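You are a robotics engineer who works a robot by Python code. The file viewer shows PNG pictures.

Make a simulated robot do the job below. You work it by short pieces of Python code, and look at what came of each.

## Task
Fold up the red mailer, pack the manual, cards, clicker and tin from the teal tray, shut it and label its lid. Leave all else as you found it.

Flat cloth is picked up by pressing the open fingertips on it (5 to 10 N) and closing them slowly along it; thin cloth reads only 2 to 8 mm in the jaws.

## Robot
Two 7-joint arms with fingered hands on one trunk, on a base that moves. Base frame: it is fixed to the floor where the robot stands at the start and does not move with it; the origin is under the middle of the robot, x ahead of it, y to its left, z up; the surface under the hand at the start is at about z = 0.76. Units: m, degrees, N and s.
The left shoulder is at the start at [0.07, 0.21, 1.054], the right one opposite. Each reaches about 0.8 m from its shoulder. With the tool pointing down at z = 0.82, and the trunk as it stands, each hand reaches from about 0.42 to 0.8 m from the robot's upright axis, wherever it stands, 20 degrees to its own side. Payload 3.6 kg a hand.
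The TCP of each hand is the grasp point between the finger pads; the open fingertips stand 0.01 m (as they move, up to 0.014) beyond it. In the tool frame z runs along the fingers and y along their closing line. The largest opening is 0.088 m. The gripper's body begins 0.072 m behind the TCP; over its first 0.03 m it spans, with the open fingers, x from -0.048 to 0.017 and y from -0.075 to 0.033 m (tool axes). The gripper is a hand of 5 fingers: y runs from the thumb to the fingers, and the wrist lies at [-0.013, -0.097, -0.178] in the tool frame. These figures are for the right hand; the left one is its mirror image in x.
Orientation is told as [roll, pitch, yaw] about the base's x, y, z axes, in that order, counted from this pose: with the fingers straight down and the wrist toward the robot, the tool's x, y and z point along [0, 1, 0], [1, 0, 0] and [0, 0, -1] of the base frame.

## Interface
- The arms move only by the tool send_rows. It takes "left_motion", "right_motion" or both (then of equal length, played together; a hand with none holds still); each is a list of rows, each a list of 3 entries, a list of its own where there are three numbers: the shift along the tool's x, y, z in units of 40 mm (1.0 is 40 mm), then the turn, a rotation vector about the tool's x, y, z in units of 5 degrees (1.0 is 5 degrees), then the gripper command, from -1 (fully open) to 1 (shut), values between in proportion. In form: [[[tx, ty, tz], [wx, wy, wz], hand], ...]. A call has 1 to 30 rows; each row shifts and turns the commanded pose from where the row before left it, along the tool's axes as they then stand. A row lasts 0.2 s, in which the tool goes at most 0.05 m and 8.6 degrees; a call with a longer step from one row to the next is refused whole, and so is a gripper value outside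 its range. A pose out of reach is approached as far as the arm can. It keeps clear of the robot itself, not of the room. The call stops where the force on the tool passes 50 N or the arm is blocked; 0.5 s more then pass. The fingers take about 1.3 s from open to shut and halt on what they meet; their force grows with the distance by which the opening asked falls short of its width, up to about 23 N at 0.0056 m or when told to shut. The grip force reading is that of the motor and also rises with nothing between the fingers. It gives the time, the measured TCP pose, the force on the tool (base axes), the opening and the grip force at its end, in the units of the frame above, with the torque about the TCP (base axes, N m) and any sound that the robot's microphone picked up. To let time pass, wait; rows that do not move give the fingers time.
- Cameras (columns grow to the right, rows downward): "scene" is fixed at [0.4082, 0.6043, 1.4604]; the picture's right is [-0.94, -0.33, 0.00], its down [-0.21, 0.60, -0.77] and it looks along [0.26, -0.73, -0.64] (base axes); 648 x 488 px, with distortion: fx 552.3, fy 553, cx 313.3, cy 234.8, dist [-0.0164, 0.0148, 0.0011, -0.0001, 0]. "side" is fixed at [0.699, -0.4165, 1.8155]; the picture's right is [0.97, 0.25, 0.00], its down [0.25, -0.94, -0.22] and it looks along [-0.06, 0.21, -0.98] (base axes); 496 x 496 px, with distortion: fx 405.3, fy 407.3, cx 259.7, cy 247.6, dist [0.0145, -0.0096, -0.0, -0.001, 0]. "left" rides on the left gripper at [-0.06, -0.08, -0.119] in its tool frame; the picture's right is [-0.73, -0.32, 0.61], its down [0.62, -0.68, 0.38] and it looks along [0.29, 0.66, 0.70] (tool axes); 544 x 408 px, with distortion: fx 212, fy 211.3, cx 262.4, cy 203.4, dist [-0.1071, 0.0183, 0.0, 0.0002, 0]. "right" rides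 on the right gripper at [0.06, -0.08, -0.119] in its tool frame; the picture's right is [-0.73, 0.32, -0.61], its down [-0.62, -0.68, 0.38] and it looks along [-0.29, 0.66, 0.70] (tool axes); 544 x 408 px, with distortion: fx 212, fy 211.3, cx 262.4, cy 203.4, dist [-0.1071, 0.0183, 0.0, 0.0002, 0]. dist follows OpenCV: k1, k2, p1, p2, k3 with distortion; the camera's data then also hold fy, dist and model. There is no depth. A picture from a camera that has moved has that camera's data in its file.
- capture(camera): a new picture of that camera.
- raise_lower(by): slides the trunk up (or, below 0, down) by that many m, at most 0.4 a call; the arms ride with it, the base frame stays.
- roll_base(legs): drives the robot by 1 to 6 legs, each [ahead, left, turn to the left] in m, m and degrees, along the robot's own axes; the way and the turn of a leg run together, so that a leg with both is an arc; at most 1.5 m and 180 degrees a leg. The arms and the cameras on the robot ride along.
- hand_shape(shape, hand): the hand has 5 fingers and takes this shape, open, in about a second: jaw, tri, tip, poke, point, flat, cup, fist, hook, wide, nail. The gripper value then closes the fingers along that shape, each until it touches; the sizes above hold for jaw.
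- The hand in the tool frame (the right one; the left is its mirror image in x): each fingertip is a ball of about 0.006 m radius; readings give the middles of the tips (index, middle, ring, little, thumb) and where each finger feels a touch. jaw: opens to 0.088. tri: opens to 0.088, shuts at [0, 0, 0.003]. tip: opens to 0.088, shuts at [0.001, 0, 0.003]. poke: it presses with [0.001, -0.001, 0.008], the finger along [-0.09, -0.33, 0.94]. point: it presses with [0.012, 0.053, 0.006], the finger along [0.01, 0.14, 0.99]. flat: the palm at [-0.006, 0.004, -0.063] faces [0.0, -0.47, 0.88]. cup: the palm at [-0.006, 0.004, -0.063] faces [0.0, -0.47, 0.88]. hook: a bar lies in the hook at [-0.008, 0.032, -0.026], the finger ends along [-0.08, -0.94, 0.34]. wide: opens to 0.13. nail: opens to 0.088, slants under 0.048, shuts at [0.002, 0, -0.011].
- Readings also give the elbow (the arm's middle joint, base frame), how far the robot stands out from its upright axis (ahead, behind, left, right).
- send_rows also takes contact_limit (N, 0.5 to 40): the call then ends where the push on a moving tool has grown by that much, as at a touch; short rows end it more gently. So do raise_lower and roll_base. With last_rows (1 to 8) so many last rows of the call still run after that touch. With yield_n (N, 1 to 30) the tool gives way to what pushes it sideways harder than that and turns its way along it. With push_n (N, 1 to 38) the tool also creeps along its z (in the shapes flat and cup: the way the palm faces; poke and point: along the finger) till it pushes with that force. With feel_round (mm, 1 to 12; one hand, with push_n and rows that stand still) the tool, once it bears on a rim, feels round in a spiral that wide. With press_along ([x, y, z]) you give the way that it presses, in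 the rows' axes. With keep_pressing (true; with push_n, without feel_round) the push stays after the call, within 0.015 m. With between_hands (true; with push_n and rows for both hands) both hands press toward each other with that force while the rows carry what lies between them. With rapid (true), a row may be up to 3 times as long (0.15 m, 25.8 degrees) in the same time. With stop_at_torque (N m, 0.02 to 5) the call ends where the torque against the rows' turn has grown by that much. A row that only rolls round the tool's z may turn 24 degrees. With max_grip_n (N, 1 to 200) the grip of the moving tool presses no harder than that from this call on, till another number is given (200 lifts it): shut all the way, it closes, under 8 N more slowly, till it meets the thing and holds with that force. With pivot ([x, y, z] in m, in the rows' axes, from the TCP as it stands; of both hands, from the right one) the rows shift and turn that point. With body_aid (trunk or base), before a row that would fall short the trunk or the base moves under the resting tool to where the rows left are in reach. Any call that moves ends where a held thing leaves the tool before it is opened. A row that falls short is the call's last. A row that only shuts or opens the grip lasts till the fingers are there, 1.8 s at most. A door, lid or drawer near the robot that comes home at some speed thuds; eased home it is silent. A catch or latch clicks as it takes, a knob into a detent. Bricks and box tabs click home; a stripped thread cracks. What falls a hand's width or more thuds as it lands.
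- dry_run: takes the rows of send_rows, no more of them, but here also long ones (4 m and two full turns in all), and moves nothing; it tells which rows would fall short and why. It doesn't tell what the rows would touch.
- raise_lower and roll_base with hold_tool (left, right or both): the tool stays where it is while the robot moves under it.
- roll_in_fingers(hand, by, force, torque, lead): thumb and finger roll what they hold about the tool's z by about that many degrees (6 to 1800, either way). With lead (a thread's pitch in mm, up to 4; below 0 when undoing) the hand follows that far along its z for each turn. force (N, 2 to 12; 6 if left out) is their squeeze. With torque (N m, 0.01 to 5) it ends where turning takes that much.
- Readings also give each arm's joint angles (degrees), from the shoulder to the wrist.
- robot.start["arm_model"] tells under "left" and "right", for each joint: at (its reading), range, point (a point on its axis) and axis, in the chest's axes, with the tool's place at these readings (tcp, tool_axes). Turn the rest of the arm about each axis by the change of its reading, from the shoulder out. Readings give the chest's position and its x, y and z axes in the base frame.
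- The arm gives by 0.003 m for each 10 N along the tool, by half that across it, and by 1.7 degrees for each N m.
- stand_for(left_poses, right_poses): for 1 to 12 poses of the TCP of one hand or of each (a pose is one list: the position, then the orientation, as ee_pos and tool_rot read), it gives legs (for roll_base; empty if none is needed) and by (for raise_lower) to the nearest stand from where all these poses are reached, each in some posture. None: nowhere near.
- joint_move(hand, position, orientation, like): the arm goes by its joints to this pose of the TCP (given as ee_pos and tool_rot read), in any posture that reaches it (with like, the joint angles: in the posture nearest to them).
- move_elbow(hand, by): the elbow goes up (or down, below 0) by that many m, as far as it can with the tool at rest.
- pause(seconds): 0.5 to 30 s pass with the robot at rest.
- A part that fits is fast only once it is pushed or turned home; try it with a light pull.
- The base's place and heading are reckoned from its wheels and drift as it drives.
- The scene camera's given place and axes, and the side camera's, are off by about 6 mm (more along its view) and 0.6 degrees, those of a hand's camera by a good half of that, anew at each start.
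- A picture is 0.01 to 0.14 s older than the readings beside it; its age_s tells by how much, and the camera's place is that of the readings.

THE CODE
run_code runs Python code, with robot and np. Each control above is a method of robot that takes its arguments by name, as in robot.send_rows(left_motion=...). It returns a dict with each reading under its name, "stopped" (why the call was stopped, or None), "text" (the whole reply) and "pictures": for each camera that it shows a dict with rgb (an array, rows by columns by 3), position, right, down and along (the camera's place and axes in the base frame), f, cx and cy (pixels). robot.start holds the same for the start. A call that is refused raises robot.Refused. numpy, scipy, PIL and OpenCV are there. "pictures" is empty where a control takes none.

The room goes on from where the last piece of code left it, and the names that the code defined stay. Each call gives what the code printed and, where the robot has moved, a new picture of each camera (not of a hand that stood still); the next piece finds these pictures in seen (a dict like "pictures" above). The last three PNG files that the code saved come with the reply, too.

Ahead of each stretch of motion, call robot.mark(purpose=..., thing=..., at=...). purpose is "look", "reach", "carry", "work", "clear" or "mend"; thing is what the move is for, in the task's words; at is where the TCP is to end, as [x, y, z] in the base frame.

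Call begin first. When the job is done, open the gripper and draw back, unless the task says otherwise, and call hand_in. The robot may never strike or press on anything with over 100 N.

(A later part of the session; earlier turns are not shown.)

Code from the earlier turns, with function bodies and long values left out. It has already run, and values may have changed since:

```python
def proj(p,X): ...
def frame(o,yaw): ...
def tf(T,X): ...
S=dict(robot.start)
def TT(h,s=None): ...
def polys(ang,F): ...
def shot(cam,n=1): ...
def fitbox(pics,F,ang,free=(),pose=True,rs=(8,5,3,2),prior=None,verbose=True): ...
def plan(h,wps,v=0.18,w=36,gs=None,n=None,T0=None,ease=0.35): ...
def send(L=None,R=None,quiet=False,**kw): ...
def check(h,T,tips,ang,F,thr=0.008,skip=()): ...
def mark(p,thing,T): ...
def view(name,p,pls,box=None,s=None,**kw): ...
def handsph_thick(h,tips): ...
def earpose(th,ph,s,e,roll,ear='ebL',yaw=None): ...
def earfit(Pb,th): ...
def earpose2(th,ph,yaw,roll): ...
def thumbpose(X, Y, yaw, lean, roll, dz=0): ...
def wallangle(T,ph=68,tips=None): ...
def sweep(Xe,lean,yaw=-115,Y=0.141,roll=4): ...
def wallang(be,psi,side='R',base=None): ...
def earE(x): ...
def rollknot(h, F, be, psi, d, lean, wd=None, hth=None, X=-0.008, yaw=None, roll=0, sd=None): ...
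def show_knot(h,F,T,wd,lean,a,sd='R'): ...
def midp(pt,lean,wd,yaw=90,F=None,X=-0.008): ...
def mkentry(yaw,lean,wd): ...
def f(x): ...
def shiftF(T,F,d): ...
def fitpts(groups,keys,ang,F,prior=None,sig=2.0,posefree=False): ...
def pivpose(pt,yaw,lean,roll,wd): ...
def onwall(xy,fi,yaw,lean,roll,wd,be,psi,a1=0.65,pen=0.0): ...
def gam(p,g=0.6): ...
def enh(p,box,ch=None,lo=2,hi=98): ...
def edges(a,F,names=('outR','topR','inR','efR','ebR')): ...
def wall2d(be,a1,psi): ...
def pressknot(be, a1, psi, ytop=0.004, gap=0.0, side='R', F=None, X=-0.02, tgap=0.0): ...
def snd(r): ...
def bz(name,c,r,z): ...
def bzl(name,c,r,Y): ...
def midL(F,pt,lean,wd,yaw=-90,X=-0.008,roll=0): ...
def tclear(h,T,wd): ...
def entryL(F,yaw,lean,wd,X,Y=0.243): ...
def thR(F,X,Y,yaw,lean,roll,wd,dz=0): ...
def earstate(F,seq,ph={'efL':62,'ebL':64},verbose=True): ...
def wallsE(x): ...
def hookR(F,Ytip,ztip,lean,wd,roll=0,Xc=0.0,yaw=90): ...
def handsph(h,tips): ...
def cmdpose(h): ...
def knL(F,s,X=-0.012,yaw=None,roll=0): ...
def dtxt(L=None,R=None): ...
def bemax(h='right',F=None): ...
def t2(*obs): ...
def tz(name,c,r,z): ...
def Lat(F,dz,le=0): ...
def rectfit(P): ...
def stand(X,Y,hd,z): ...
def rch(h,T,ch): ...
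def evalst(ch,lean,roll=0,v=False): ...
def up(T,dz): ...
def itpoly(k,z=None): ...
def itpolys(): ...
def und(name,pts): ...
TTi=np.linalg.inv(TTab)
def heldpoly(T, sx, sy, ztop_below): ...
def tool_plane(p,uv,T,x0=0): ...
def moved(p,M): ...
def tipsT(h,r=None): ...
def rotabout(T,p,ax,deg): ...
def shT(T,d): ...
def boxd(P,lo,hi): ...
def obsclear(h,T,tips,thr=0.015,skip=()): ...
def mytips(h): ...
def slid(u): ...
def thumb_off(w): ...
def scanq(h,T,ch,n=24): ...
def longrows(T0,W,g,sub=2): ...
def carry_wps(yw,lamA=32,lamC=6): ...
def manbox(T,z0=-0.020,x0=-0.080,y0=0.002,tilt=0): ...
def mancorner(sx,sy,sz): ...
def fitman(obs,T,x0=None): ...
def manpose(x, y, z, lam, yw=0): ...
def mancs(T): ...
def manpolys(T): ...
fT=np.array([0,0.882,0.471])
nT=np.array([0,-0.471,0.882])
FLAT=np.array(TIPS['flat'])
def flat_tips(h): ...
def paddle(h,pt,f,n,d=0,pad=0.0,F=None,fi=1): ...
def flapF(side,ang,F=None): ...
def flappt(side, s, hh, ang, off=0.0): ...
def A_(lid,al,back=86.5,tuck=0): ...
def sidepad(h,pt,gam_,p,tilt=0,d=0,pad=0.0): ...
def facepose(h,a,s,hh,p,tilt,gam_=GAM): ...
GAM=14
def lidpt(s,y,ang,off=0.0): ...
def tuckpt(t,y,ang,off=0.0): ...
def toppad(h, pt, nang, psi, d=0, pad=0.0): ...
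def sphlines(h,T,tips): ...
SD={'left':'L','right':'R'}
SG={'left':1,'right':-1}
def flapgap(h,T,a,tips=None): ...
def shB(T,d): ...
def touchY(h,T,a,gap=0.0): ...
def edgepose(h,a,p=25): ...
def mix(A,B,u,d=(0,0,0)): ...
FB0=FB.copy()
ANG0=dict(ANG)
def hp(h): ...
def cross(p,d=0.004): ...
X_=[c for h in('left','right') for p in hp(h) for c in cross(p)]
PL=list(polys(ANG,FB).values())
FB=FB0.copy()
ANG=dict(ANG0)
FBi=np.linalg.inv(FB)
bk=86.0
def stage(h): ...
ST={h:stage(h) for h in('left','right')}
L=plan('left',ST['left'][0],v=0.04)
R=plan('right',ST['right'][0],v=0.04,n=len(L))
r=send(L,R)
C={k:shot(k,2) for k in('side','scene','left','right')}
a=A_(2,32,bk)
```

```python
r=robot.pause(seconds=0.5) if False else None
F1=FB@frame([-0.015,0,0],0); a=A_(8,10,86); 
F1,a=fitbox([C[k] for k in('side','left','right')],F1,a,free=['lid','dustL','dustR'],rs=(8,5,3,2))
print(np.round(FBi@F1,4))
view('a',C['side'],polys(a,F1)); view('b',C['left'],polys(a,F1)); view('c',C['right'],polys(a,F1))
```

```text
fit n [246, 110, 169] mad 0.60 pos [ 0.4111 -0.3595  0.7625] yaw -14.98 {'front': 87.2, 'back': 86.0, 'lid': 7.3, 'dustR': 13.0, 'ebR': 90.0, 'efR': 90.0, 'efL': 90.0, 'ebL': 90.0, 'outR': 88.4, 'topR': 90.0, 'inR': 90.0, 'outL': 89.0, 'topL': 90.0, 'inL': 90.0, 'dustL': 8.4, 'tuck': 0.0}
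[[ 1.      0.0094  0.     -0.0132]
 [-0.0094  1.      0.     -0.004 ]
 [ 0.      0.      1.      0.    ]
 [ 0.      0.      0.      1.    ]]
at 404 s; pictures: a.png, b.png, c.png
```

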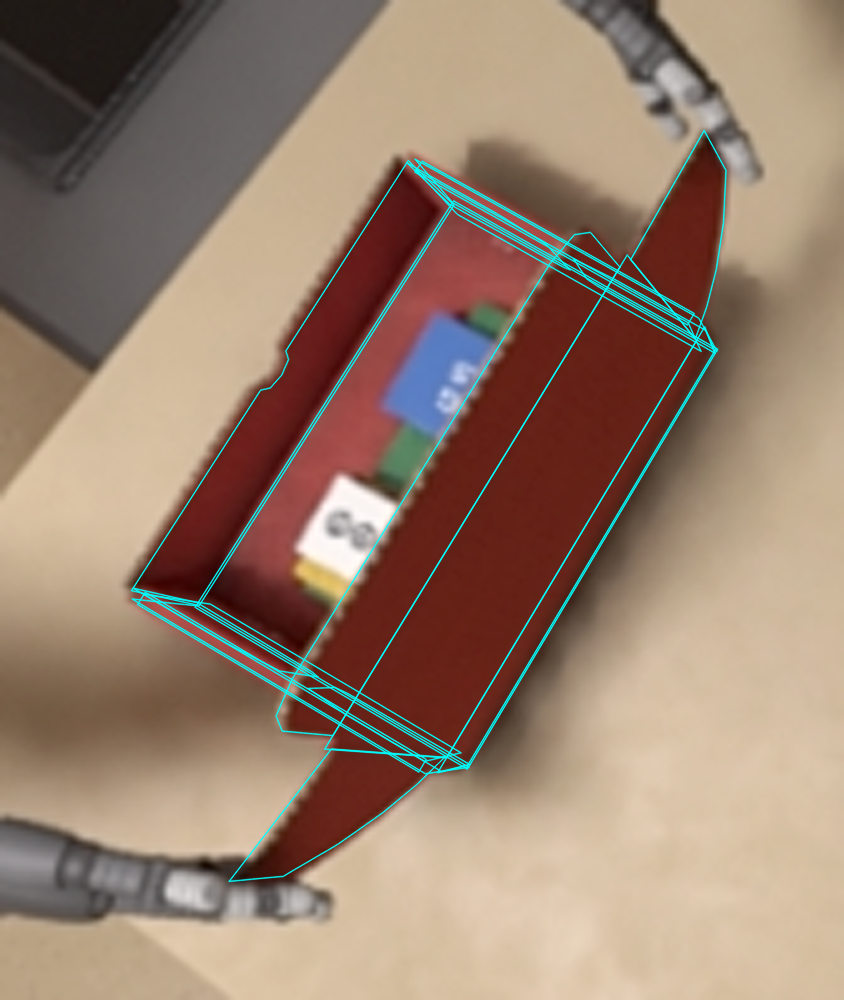

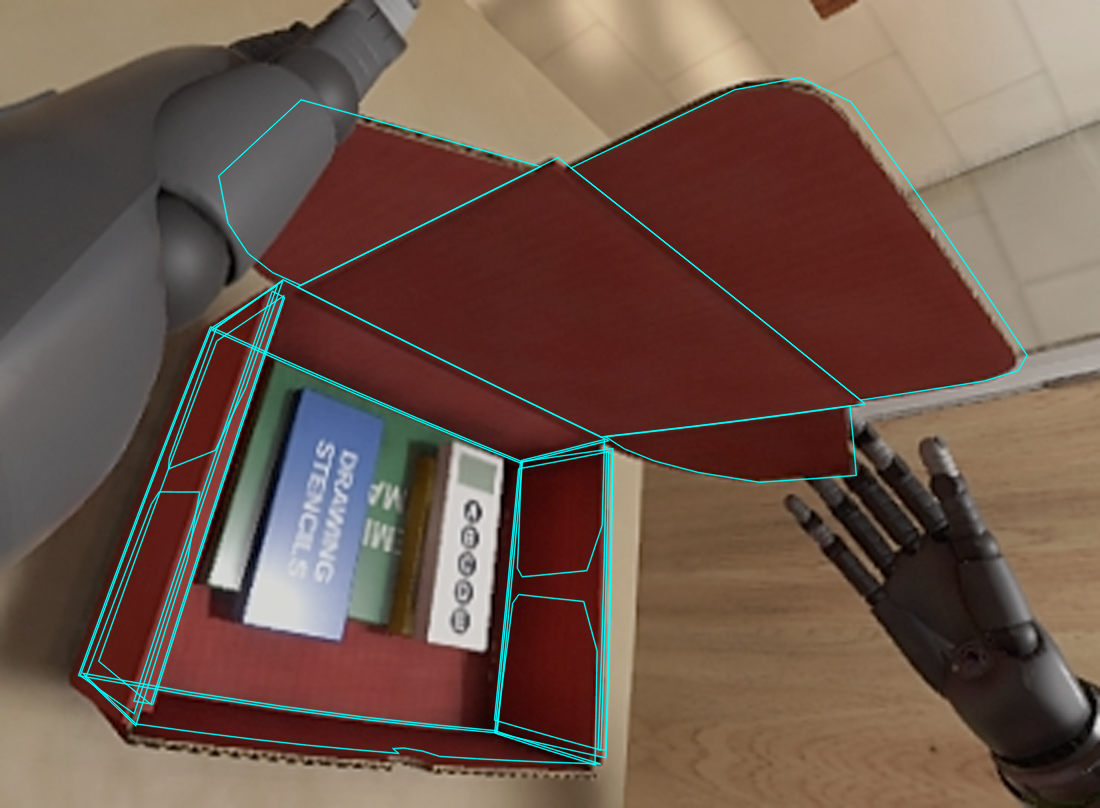

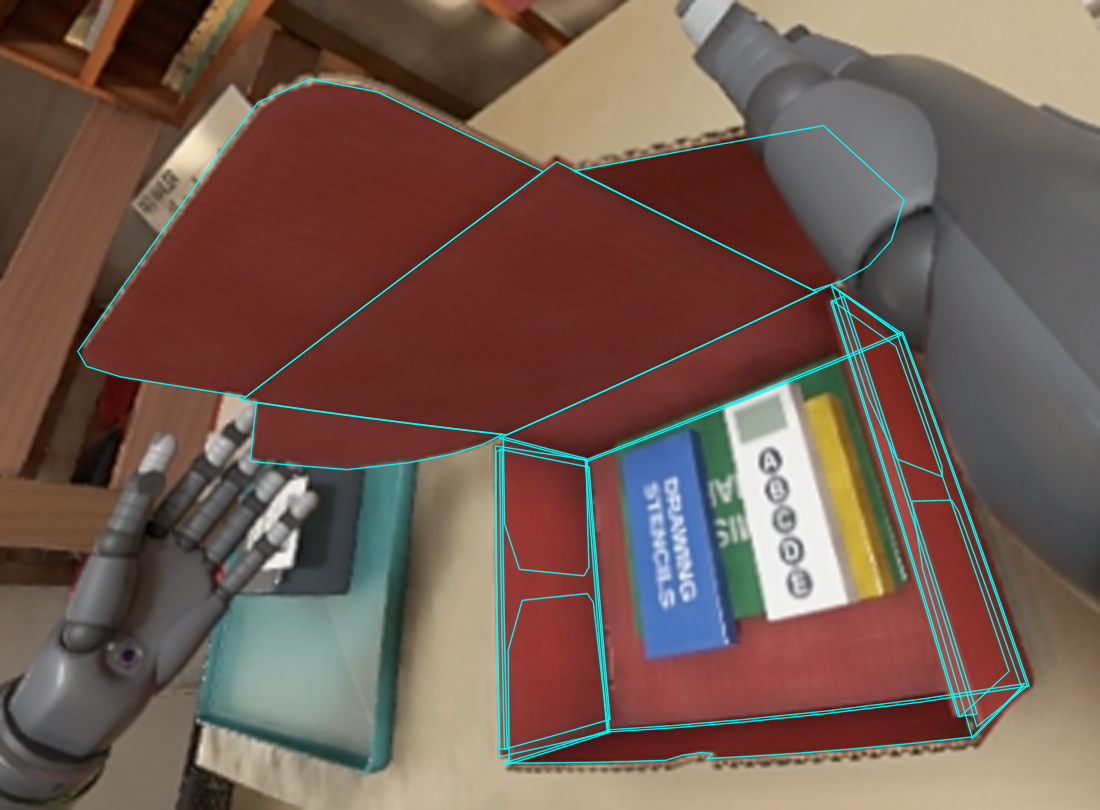

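```python
for h in('left','right'):
    t=mytips(h); print(h,np.round((t-FLAT)@nT*1000,1),np.round((t-FLAT)@fT*1000,1))
    print(' F box',np.round(FB[:3,:3].T@np.array(S[h+'_force']),2),' TCP',np.round((FBi@TT(h))[:3,3],4))
    print(' tips box1',np.round(tf(np.linalg.inv(F1),hp(h)),4))
print(np.round(flappt('L',0.121,0.068,a),4),np.round(flappt('R',0.121,0.068,a),4))
C={k:shot(k,6) for k in('side','scene','left','right')}
from PIL import Image
def zoom(name,p,P,rad,s=8,g=0.6):
    u=proj(p,np.array([P]))[0]; x0,y0=int(u[0]-rad),int(u[1]-rad)
    im=(255*(p['rgb']/255.)**g).astype(np.uint8)
    return Image.fromarray(im).crop((x0,y0,x0+2*rad,y0+2*rad)).resize((2*rad*s,2*rad*s),Image.BICUBIC)
ims=[zoom('',C[c],tf(F1,np.array([0.085,y,0.08])),32) for c in('left','right') for y in(0.118,-0.118)]
W=Image.new('RGB',(1024,1024))
for i,im in enumerate(ims): W.paste(im,((i%2)*512,(i//2)*512))
W.save('a.png')
```

```text
left [-1.4 -1.4 -3.9  6.6 -4.2] [ 0.6 -1.  -0.1 -2.7  3.1]
 F box [ 0.85  3.52 -0.4 ]  TCP [0.0107 0.1307 0.2266]
 tips box1 [[0.0949 0.177  0.2095]
 [0.0941 0.1754 0.1887]
 [0.0807 0.1827 0.1757]
 [0.0511 0.1805 0.1689]
 [0.069  0.1836 0.2479]]
right [ 0.2 -5.1 -4.9  0.8 -3.4] [ 0.   0.1 -0.2 -0.6  5.2]
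 F box [ 1.55 -3.63  0.3 ]  TCP [ 0.0103 -0.1318  0.2274]
 tips box1 [[ 0.0971 -0.1671  0.2112]
 [ 0.0986 -0.1705  0.1889]
 [ 0.0832 -0.1758  0.1754]
 [ 0.0568 -0.1784  0.168 ]
 [ 0.0738 -0.174   0.2483]]
[0.0695 0.1799 0.1973] [ 0.0641 -0.1788  0.197 ]
at 404 s; pictures: a.png
```

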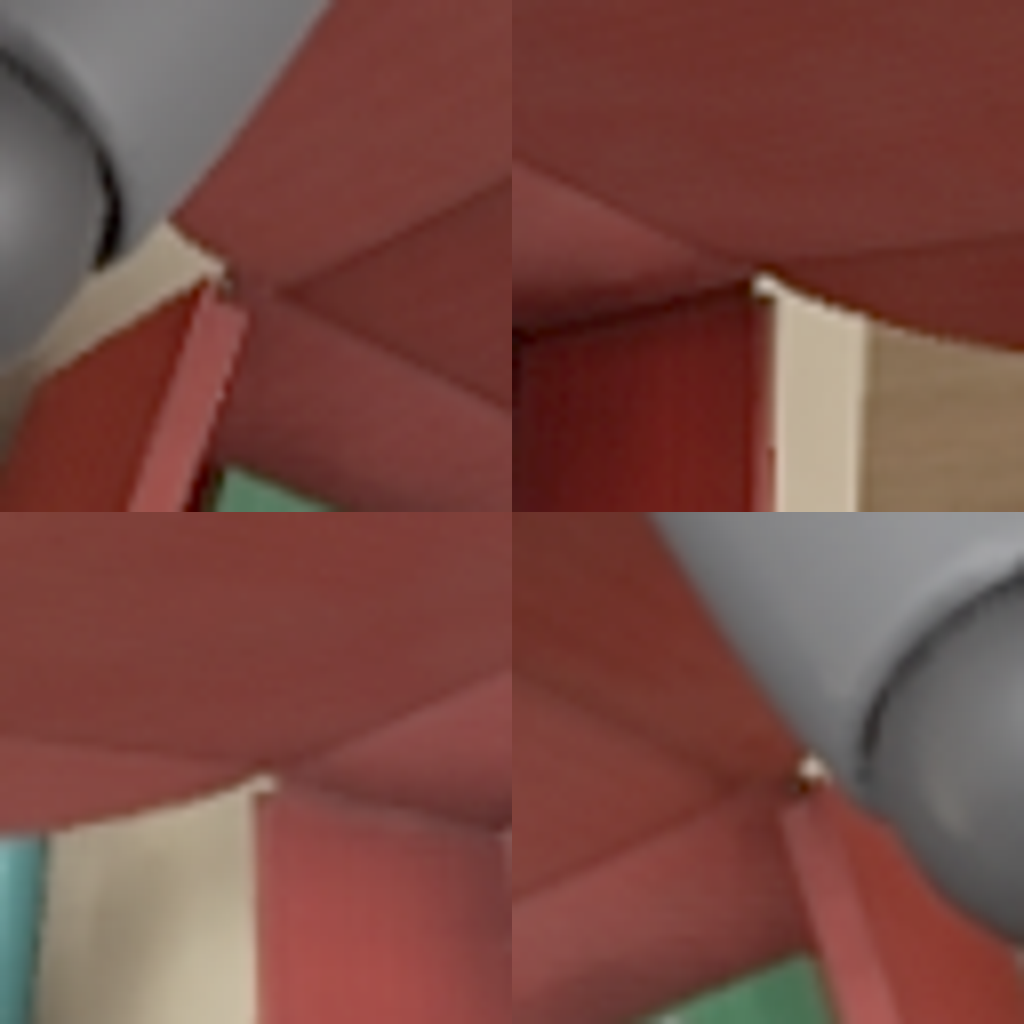

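```python
DD=[(0.003,0.006),(0.012,0.0088),(0.0212,0.0115),(0.0350,0.020)]
T0_={h:cmdpose(h)[0] for h in('left','right')}
for h in T0_: print(np.round((FBi@T0_[h])[:3,3],4))
Wp={h:[shB(T0_[h],[-dx,-SG[h]*dy,0.0]) for dx,dy in DD] for h in T0_}
L=plan('left',Wp['left'],v=0.03,T0=T0_['left']); R=plan('right',Wp['right'],v=0.03,n=len(L),T0=T0_['right'])
print(len(L),dtxt(L,R))
mark('work','dust flaps of the red mailer',Wp['left'][-1])
r=send(L,R)
C={k:shot(k,2) for k in('side','scene','left','right')}
F2,a2=fitbox([C[k] for k in('side','left','right')],F1,A_(7,43,86),free=['lid','dustL','dustR'],rs=(8,5,3,2))
print(np.round(FBi@F2,4))
view('a',C['side'],polys(a2,F2)); view('b',C['left'],polys(a2,F2)); view('c',C['right'],polys(a2,F2))
```

```text
[0.0092 0.1297 0.2271]
[ 0.0101 -0.1295  0.2275]
9 every row is in reach
t 406.6 stopped None
   left_ee_pos: [0.4268, -0.2459, 0.9901]
   left_tool_rot: [-77.6, 22.1, 2.3]
   left_force: [1.0, 1.4, -1.1]
   left_torque: [0.06, -0.02, 0.05]
   left_width: 0.0001
   left_grasp_force: 0.0
   left_touch: [-, [0.0097, 0.0623, -0.0271], -, -, -]
   left_joint angles: [76.1, 45.3, -114.5, 128.3, 163.0, 51.4, 18.9]
   right_ee_pos: [0.3724, -0.4602, 0.9903]
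   right_tool_rot: [77.4, 21.9, -31.2]
   right_force: [1.1, -1.5, -0.2]
   right_torque: [-0.06, -0.03, -0.06]
   right_width: 0.0
   right_grasp_force: 0.1
   right_touch: [-, [-0.0087, 0.0588, -0.0319], [-0.0282, 0.0674, -0.0272], -, -]
   right_joint angles: [35.5, 77.6, -63.1, 112.1, 145.7, -10.5, 20.4]
   left joints allow a turn about the tool's z of: [290.0, 0.0]
   right joints allow a turn about the tool's z of: [0.0, 0.0]
   stops so far: 1, the hardest at 53 N
fit n [240, 98, 155] mad 0.62 pos [ 0.4095 -0.3584  0.7625] yaw -15.25 {'front': 87.2, 'back': 86.0, 'lid': 4.8, 'dustR': 58.0, 'ebR': 90.0, 'efR': 90.0, 'efL': 90.0, 'ebL': 90.0, 'outR': 88.4, 'topR': 90.0, 'inR': 90.0, 'outL': 89.0, 'topL': 90.0, 'inL': 90.0, 'dustL': 54.3, 'tuck': 0.0}
[[ 0.9999  0.0142  0.     -0.0149]
 [-0.0142  0.9999  0.     -0.0033]
 [ 0.      0.      1.      0.    ]
 [ 0.      0.      0.      1.    ]]
at 407 s; pictures: scene, right, left, side, a.png, b.png, c.png
```

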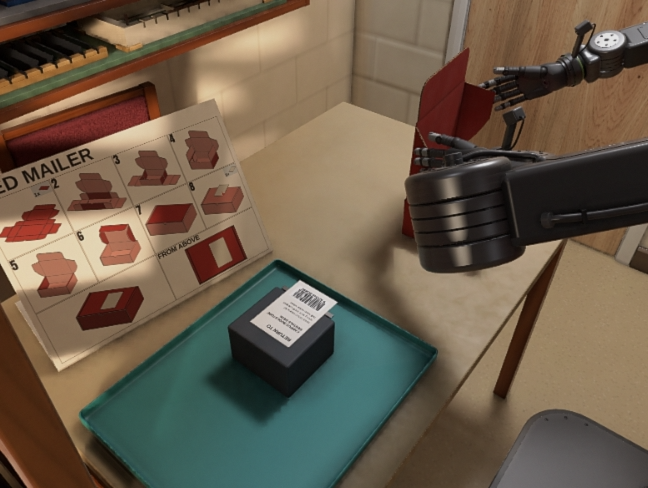

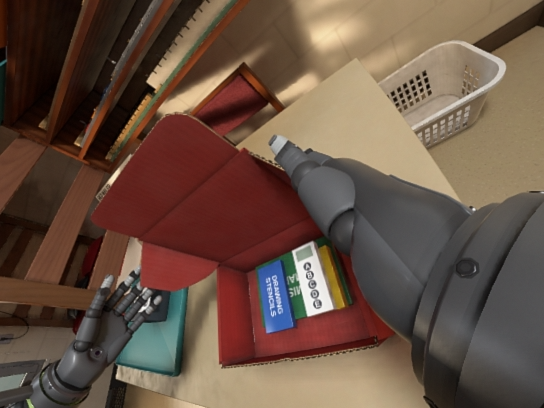

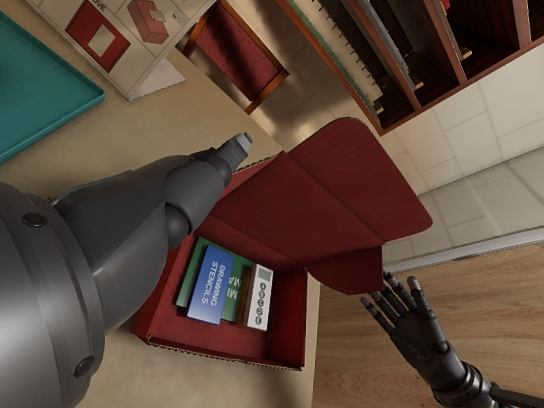

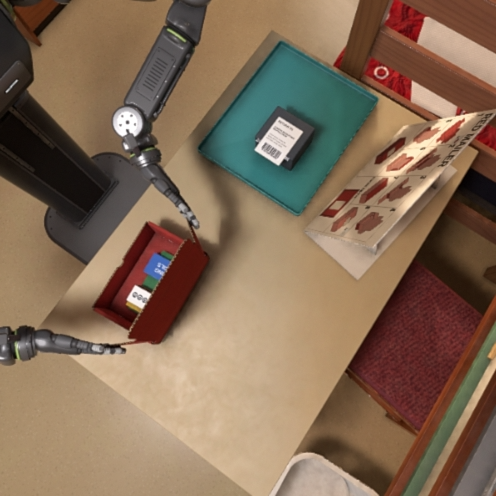

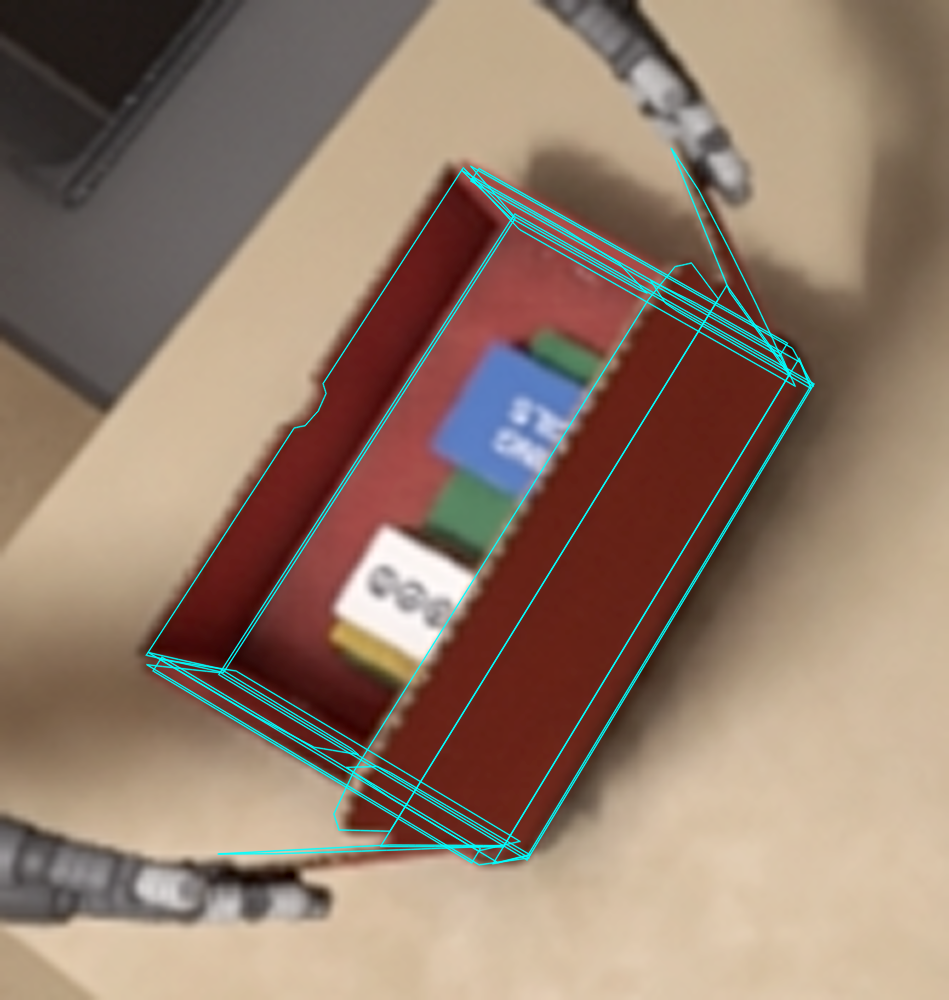

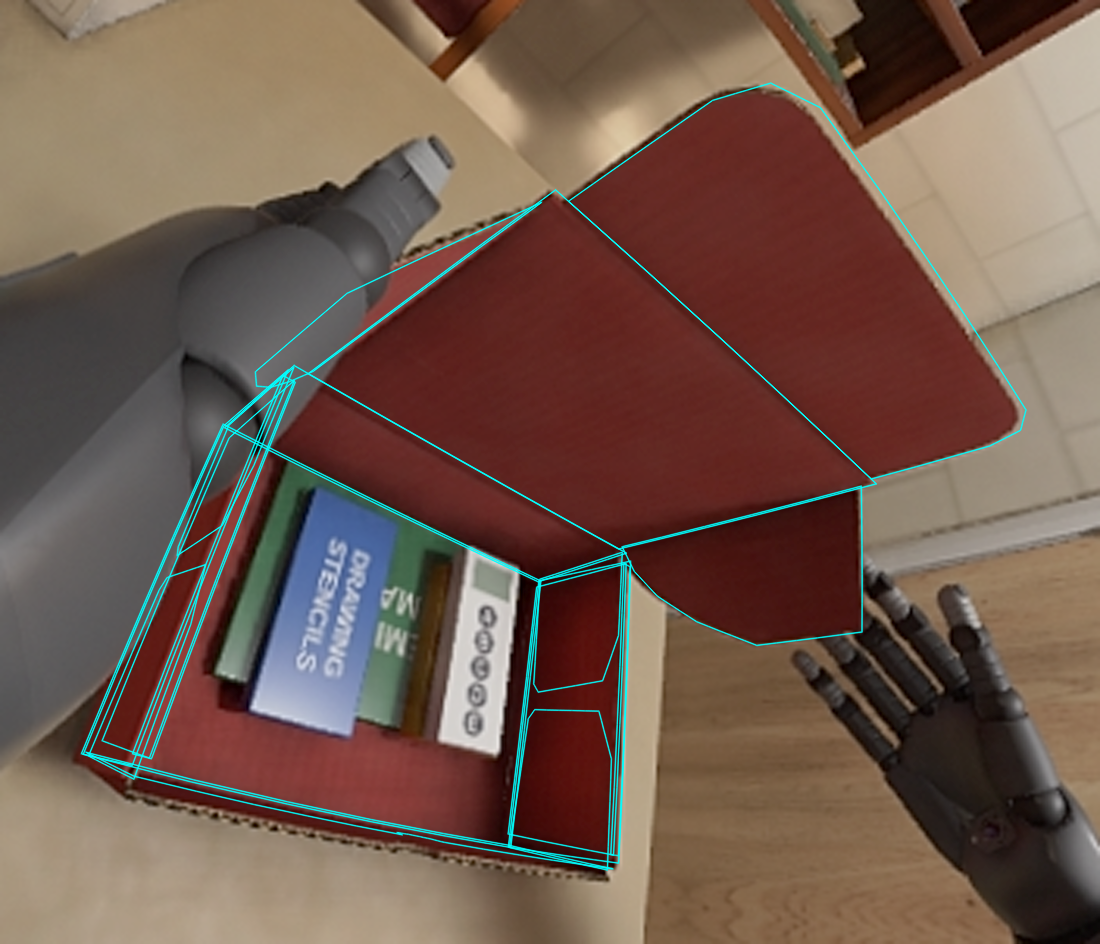

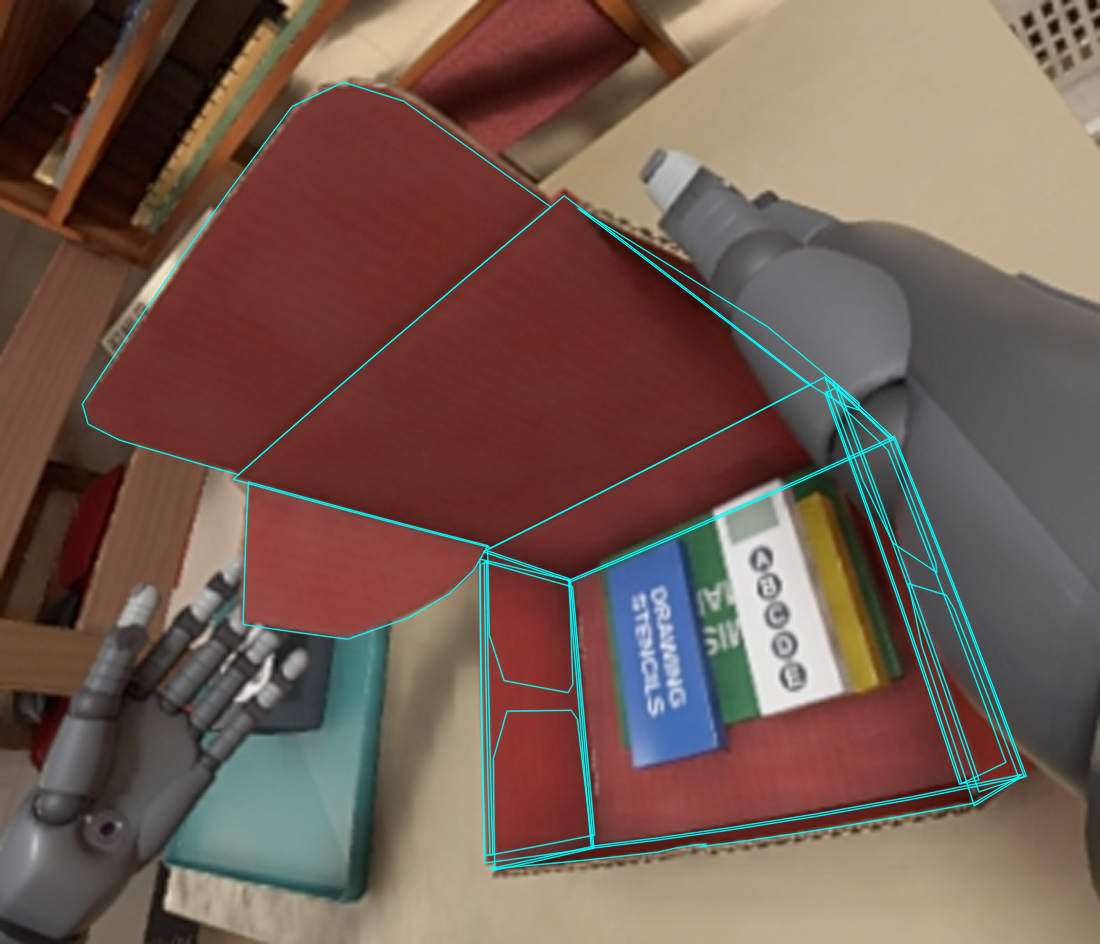

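```python
FB=F2@frame([-0.001,0.0015,0],0); FBi=np.linalg.inv(FB); ANG=a2
for h in('left','right'):
    T=TT(h); print(h,np.round((FBi@T)[:3,3],4))
    for al in(48,52,56,60): print('  ',al,flapgap(h,T,A_(5,al,86)))
    print(np.round(tf(FBi,hp(h)),4))
    for al in (70,76,88,97):
        print('face',al,np.round((FBi@facepose(h,A_(5,al,86),0.111,0.043,25,0))[:3,3],4),'edge',np.round((FBi@edgepose(h,A_(5,al,86)))[:3,3],4))
print('table coords of front corners',np.round(tf(TTi@FB,np.array([[-0.085,0.122,0],[-0.085,-0.122,0]])),3))
```

```text
left [-0.0119  0.1116  0.2276]
   48 (np.float64(-0.004912975410334938), 'ring')
   52 (np.float64(-0.0003346712763800212), 'ring')
   56 (np.float64(0.00410788803047738), 'ring')
   60 (np.float64(0.008789930043991654), 'ring')
[[0.0603 0.1538 0.2102]
 [0.0585 0.1491 0.1893]
 [0.0447 0.1539 0.1763]
 [0.0183 0.1621 0.1683]
 [0.0345 0.1604 0.2487]]
face 70 [-0.0311  0.1113  0.226 ] edge [-0.0261  0.0969  0.2245]
face 76 [-0.0331  0.1072  0.2259] edge [-0.0283  0.0926  0.2245]
face 88 [-0.0359  0.0985  0.2259] edge [-0.0304  0.0837  0.2245]
face 97 [-0.0368  0.0918  0.2259] edge [-0.0301  0.077   0.2245]
right [-0.0081 -0.1095  0.2278]
   48 (np.float64(-0.0050923482848888105), 'ring')
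   52 (np.float64(-0.0010531724918194565), 'ring')
   56 (np.float64(0.003029428679672438), 'little')
   60 (np.float64(0.006383249095928971), 'little')
[[ 0.0647 -0.1482  0.2115]
 [ 0.065  -0.148   0.1901]
 [ 0.0479 -0.1512  0.1762]
 [ 0.0245 -0.1598  0.1682]
 [ 0.0402 -0.1551  0.2486]]
face 70 [-0.0311 -0.1113  0.226 ] edge [-0.0261 -0.0969  0.2245]
face 76 [-0.0331 -0.1072  0.2259] edge [-0.0283 -0.0926  0.2245]
face 88 [-0.0359 -0.0985  0.2259] edge [-0.0304 -0.0837  0.2245]
face 97 [-0.0368 -0.0918  0.2259] edge [-0.0301 -0.077   0.2245]
table coords of front corners [[0.089 0.383 0.002]
 [0.11  0.14  0.002]]
at 407 s; pictures: none, as the robot has not moved
```

```python
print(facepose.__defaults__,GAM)
for h in('left','right'):
    for al in (62,70,76,88,97):
        a=A_(5,al,86); T=facepose(h,a,0.111,0.040,25,0,GAM)
        print('face',al,np.round((FBi@T)[:3,3],4),flapgap(h,T,a),'edge',np.round((FBi@edgepose(h,a))[:3,3],4))
    for l,p,t in((15,28,3),(30,36,8),(45,44,12),(58,50,15),(62,52,16)):
        for s in(0.110,0.105):
            a=A_(l,97,87); T=facepose(h,a,s,0.040,p,t,GAM)
            print(' lid',l,s,np.round((FBi@T)[:3,3],4),flapgap(h,T,a)[1],check(h,T,FLAT,a,FB,thr=0.012,skip=('dust'+SD[h],)))
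```

```text
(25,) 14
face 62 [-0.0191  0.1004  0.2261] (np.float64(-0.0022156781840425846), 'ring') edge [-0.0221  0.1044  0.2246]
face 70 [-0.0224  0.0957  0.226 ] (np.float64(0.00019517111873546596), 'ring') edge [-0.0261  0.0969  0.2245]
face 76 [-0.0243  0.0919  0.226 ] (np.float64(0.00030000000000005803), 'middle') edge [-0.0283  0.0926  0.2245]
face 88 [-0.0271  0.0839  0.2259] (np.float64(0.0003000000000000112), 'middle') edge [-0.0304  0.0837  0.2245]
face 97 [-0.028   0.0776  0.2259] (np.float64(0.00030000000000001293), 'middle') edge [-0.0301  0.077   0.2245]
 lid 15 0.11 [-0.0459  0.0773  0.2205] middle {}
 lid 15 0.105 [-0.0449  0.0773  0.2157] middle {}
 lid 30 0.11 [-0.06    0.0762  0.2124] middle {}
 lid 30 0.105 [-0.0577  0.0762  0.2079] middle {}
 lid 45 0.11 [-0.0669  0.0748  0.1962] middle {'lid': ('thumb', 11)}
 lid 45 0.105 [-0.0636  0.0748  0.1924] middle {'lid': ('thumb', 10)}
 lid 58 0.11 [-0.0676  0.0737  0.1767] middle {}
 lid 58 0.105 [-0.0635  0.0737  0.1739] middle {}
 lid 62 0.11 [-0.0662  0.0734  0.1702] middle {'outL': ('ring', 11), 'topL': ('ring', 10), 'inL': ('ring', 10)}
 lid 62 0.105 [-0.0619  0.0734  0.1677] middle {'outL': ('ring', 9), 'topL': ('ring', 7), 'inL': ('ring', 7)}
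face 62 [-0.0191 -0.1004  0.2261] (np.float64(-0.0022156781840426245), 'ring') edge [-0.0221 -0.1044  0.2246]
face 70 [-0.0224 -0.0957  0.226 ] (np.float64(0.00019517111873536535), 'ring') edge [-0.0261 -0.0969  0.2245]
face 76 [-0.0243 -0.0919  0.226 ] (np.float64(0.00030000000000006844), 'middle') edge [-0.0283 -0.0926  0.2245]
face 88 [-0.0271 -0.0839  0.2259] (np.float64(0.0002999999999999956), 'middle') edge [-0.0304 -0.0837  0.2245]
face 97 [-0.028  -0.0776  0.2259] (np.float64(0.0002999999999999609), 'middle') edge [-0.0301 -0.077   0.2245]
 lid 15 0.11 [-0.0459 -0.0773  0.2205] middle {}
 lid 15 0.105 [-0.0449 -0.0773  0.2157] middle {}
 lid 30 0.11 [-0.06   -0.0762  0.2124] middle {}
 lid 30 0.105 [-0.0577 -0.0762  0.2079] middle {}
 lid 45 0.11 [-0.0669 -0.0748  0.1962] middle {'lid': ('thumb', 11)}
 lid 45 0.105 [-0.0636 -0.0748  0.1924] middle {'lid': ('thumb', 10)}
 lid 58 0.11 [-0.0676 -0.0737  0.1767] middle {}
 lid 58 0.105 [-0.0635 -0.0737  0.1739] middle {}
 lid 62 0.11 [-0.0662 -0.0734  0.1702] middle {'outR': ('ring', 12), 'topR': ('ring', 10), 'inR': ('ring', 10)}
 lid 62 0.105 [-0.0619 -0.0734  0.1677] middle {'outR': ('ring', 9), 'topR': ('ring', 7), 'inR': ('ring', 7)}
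at 407 s; pictures: none, as the robot has not moved
```

```python
Wp={}
for h in('left','right'):
    T0_[h]=cmdpose(h)[0]
    Wp[h]=[shB(facepose(h,A_(5,al,86),0.1115,0.040,25,0,GAM),[dx,-SG[h]*dy,0]) for al,dx,dy in((62,0.001,-0.001),(76,0.0005,0.002),(88,0.0005,0.003),(97,0.001,0.003))]
L=plan('left',Wp['left'],v=0.035,T0=T0_['left']); R=plan('right',Wp['right'],v=0.035,n=len(L),T0=T0_['right'])
print(len(L),dtxt(L,R))
mark('work','dust flaps of the red mailer',Wp['left'][-1])
r=send(L,R)
C={k:shot(k,2) for k in('side','scene','left','right')}
F2,a2=fitbox([C[k] for k in('side','left','right')],FB,A_(5,96,86),free=['lid','dustL','dustR'],rs=(6,4,3,2))
print(np.round(FBi@F2,4))
view('a',C['side'],polys(a2,F2)); view('b',C['left'],polys(a2,F2)); view('c',C['right'],polys(a2,F2))
```

```text
8 every row is in reach
t 408.9 stopped None
   left_ee_pos: [0.4017, -0.2769, 0.9898]
   left_tool_rot: [-77.4, 21.7, 1.6]
   left_force: [0.6, 2.2, 0.2]
   left_torque: [0.11, -0.02, 0.19]
   left_width: 0.0001
   left_grasp_force: 0.1
   left_touch: [[-0.0098, 0.0815, -0.0169], [0.0087, 0.088, -0.013], [0.027, 0.0791, -0.0142], -, -]
   left_joint angles: [78.7, 36.6, -118.0, 127.8, 164.4, 58.3, 21.8]
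   right_ee_pos: [0.363, -0.4245, 0.9893]
   right_tool_rot: [78.0, 21.9, -31.8]
   right_force: [1.0, -2.9, -0.3]
   right_torque: [-0.09, 0.0, -0.19]
   right_width: 0.0806
   right_grasp_force: 0.1
   right_touch: [[0.0101, 0.0801, -0.0158], [-0.0085, 0.089, -0.0121], -, -, -]
   right_joint angles: [40.3, 78.1, -71.9, 119.3, 131.0, -1.6, 35.2]
   left joints allow a turn about the tool's z of: [360.0, 0.0]
   right joints allow a turn about the tool's z of: [0.0, 0.0]
   stops so far: 1, the hardest at 53 N
fit n [279, 158, 167] mad 0.57 pos [ 0.4053 -0.3572  0.7625] yaw -15.53 {'front': 87.2, 'back': 86.0, 'lid': 5.1, 'dustR': 93.7, 'ebR': 90.0, 'efR': 90.0, 'efL': 90.0, 'ebL': 90.0, 'outR': 88.4, 'topR': 90.0, 'inR': 90.0, 'outL': 89.0, 'topL': 90.0, 'inL': 90.0, 'dustL': 92.5, 'tuck': 0.0}
[[ 1.      0.0049  0.     -0.0034]
 [-0.0049  1.      0.     -0.0015]
 [ 0.      0.      1.      0.    ]
 [ 0.      0.      0.      1.    ]]
at 409 s; pictures: scene, right, left, side, a.png, b.png, c.png
```

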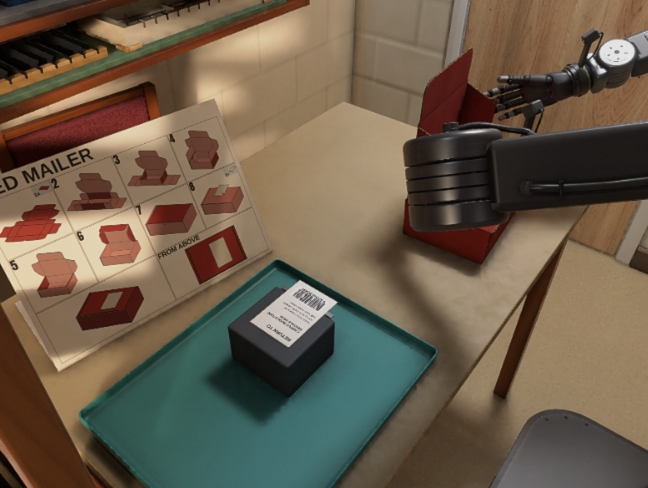

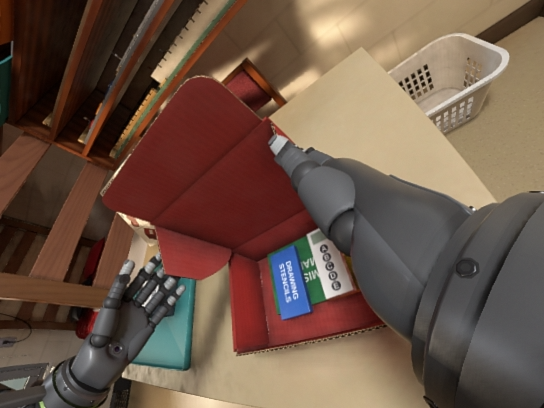

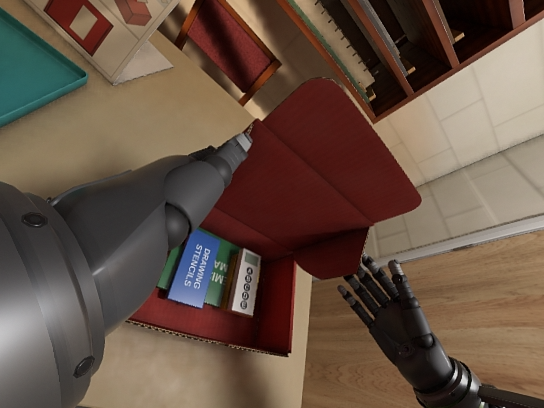

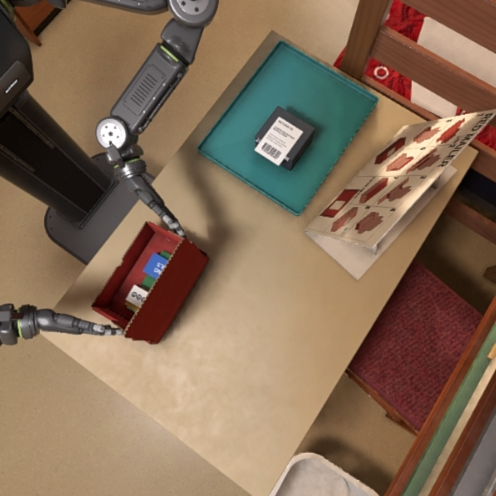

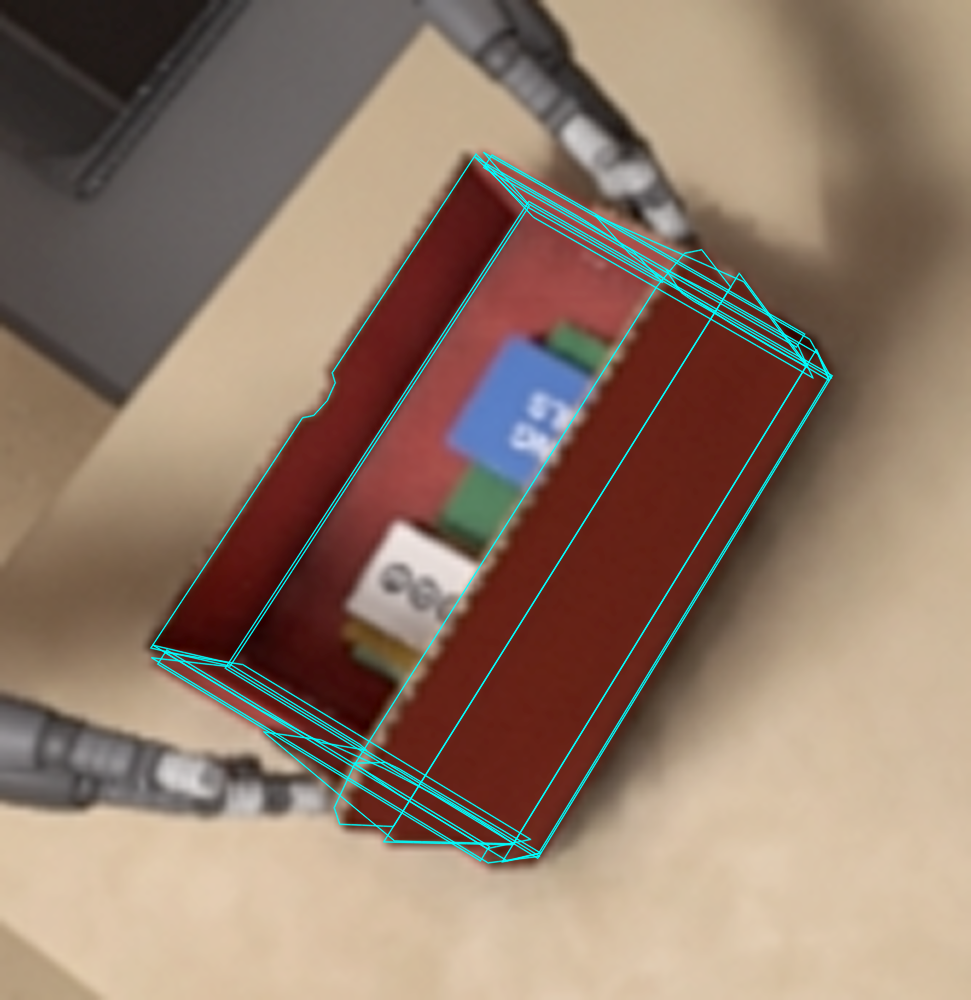

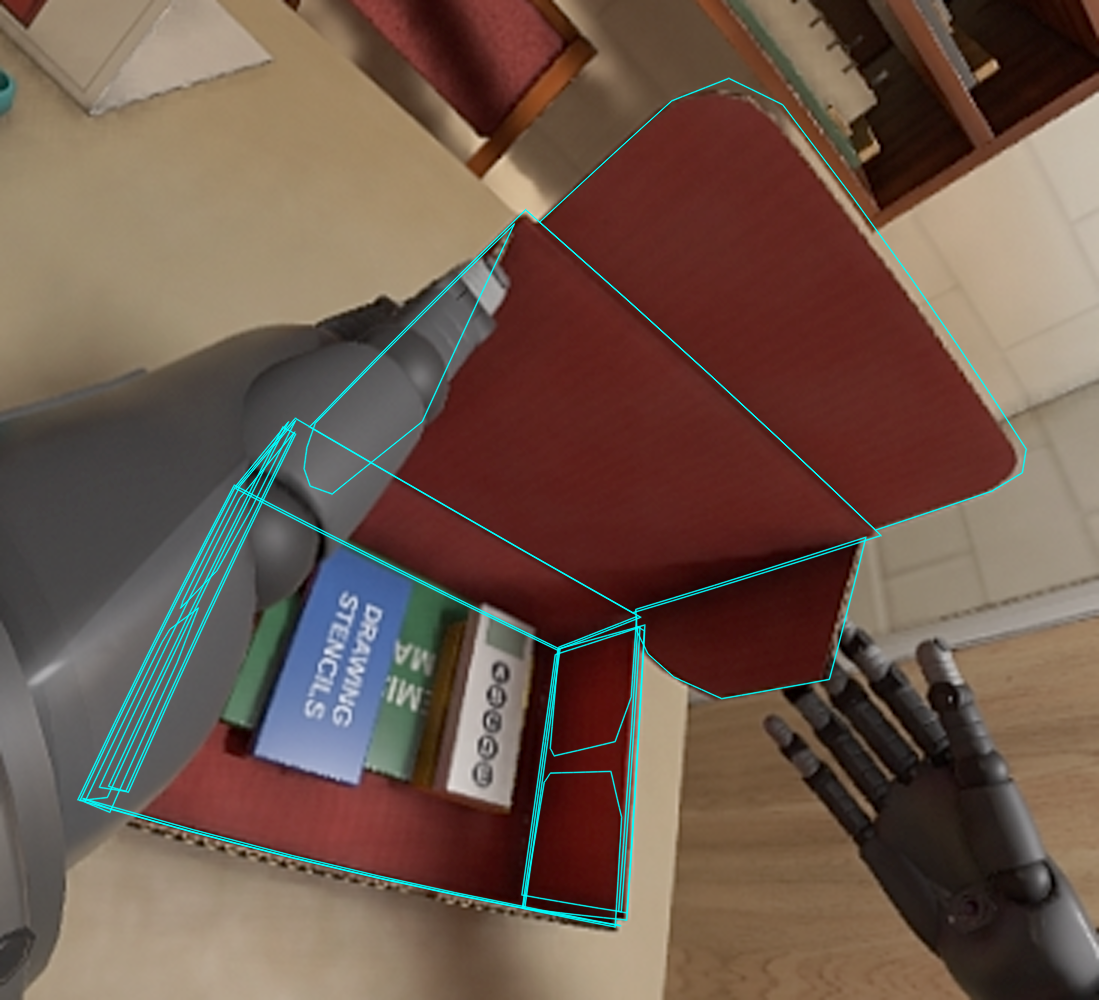

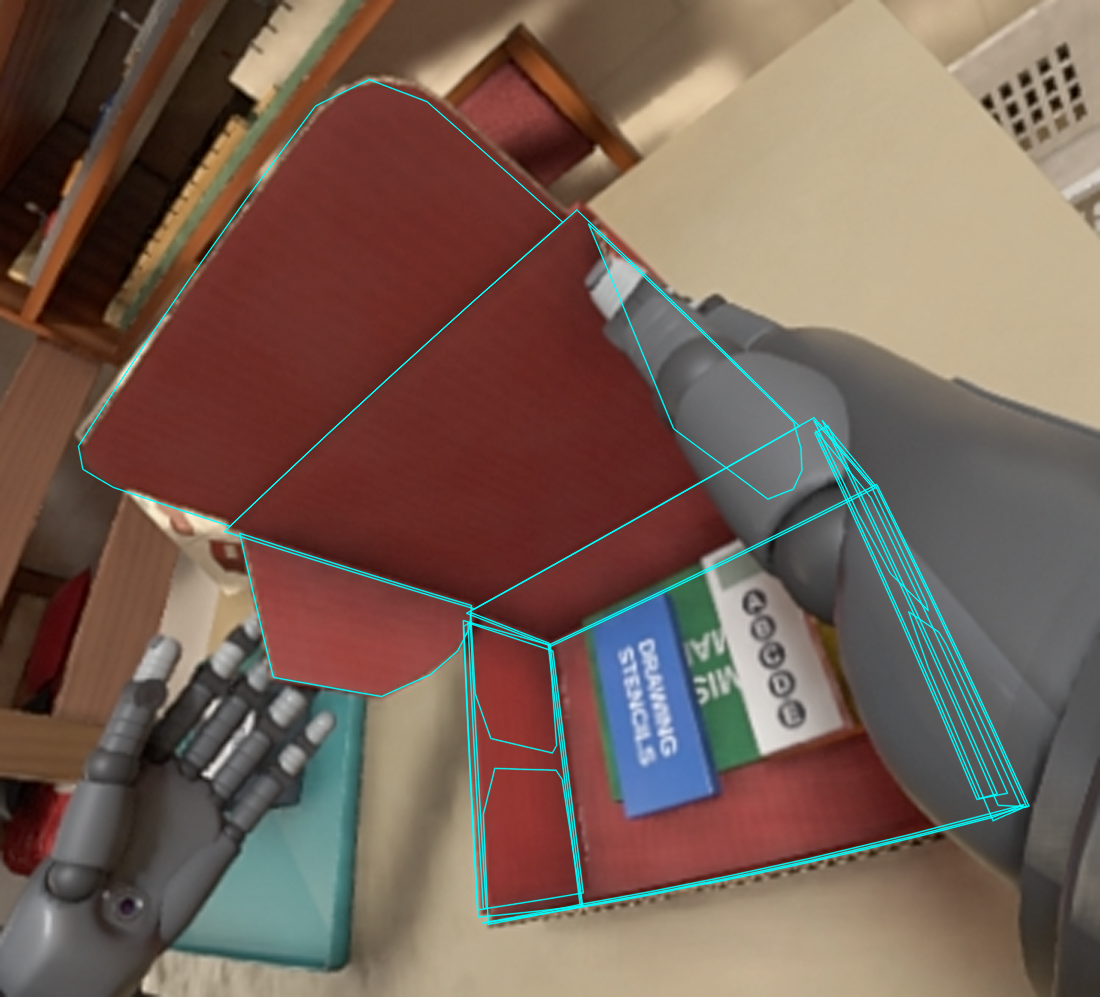

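```python
FB=F2@frame([0.0005,0.001,0],0); FBi=np.linalg.inv(FB); ANG=a2
def flapcoords(h,a,P):
    Fi=np.linalg.inv(flapF(SD[h],a)); q=tf(Fi,tf(FBi,P)); return np.c_[q[:,0]-0.1601,np.abs(q[:,1])-0.1128,-q[:,2]]
for h in('left','right'):
    print(h,np.round(flapcoords(h,ANG,hp(h)),4))
    T0_[h]=cmdpose(h)[0]; print(np.round((FBi@T0_[h])[:3,3],4), np.round((FBi@facepose(h,A_(5,97,86),0.1115,0.038,25,0,GAM))[:3,3],4))
LW=((12,0.107,0.038,27,2),(22,0.103,0.039,32,5),(33,0.101,0.040,38,9),(46,0.101,0.040,45,13),(59,0.102,0.040,52,17))
for h in('left','right'):
    Wp[h]=[]
    for l,s,hh,p,t in LW:
        a=A_(l,97,86.5); T=shB(facepose(h,a,s,hh,p,t,GAM),[0,-SG[h]*0.005,0]); Wp[h].append(T)
        Tn=shB(T,[0,SG[h]*0.005,0])
        print(' lid',l,np.round((FBi@T)[:3,3],4),check(h,Tn,FLAT,a,FB,thr=0.012,skip=('dust'+SD[h],)),np.round(tf(FBi@Tn,flat_tips(h))[:,2],3))
L=plan('left',Wp['left'],v=0.04,w=15,T0=T0_['left']); R=plan('right',Wp['right'],v=0.04,w=15,n=len(L),T0=T0_['right'])
print(len(L),dtxt(L,R))
```

```text
left [[0.1341 0.0372 0.0078]
 [0.1134 0.0376 0.0068]
 [0.0997 0.0543 0.0086]
 [0.0931 0.0791 0.0184]
 [0.1731 0.0621 0.0147]]
[-0.0241  0.0748  0.2261] [-0.026   0.0778  0.2265]
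right [[0.1331 0.0359 0.0083]
 [0.1126 0.0353 0.0065]
 [0.0985 0.0505 0.0118]
 [0.0912 0.0754 0.0203]
 [0.1714 0.0586 0.0154]]
[-0.0237 -0.0746  0.2267] [-0.026  -0.0778  0.2265]
 lid 12 [-0.0379  0.0726  0.2196] {} [0.199 0.177 0.166 0.157 0.25 ]
 lid 22 [-0.0487  0.0718  0.212 ] {} [0.184 0.162 0.152 0.146 0.237]
 lid 33 [-0.0557  0.0708  0.203 ] {'lid': ('thumb', 11)} [0.166 0.145 0.137 0.134 0.221]
 lid 46 [-0.0588  0.0697  0.1899] {'lid': ('thumb', 11)} [0.144 0.124 0.118 0.119 0.2  ]
 lid 59 [-0.0567  0.0686  0.1732] {} [0.12  0.101 0.098 0.102 0.176]
 lid 12 [-0.0379 -0.0726  0.2196] {} [0.199 0.177 0.166 0.157 0.25 ]
 lid 22 [-0.0487 -0.0718  0.212 ] {} [0.184 0.162 0.152 0.146 0.237]
 lid 33 [-0.0557 -0.0708  0.203 ] {'lid': ('thumb', 11)} [0.166 0.145 0.137 0.134 0.221]
 lid 46 [-0.0588 -0.0697  0.1899] {'lid': ('thumb', 11)} [0.144 0.124 0.118 0.119 0.2  ]
 lid 59 [-0.0567 -0.0686  0.1732] {} [0.12  0.101 0.098 0.102 0.176]
14 left hand would fall short: row 6, 8, 9, 10, 11, 12, 13 (row 6: joint 3, 5 at its end (1 is at the shoulder); short by 0.005 m and 3.0 degrees; another posture of the arm reaches the last pose; with body_aid the robot looks for a
at 409 s; pictures: scene, side
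```

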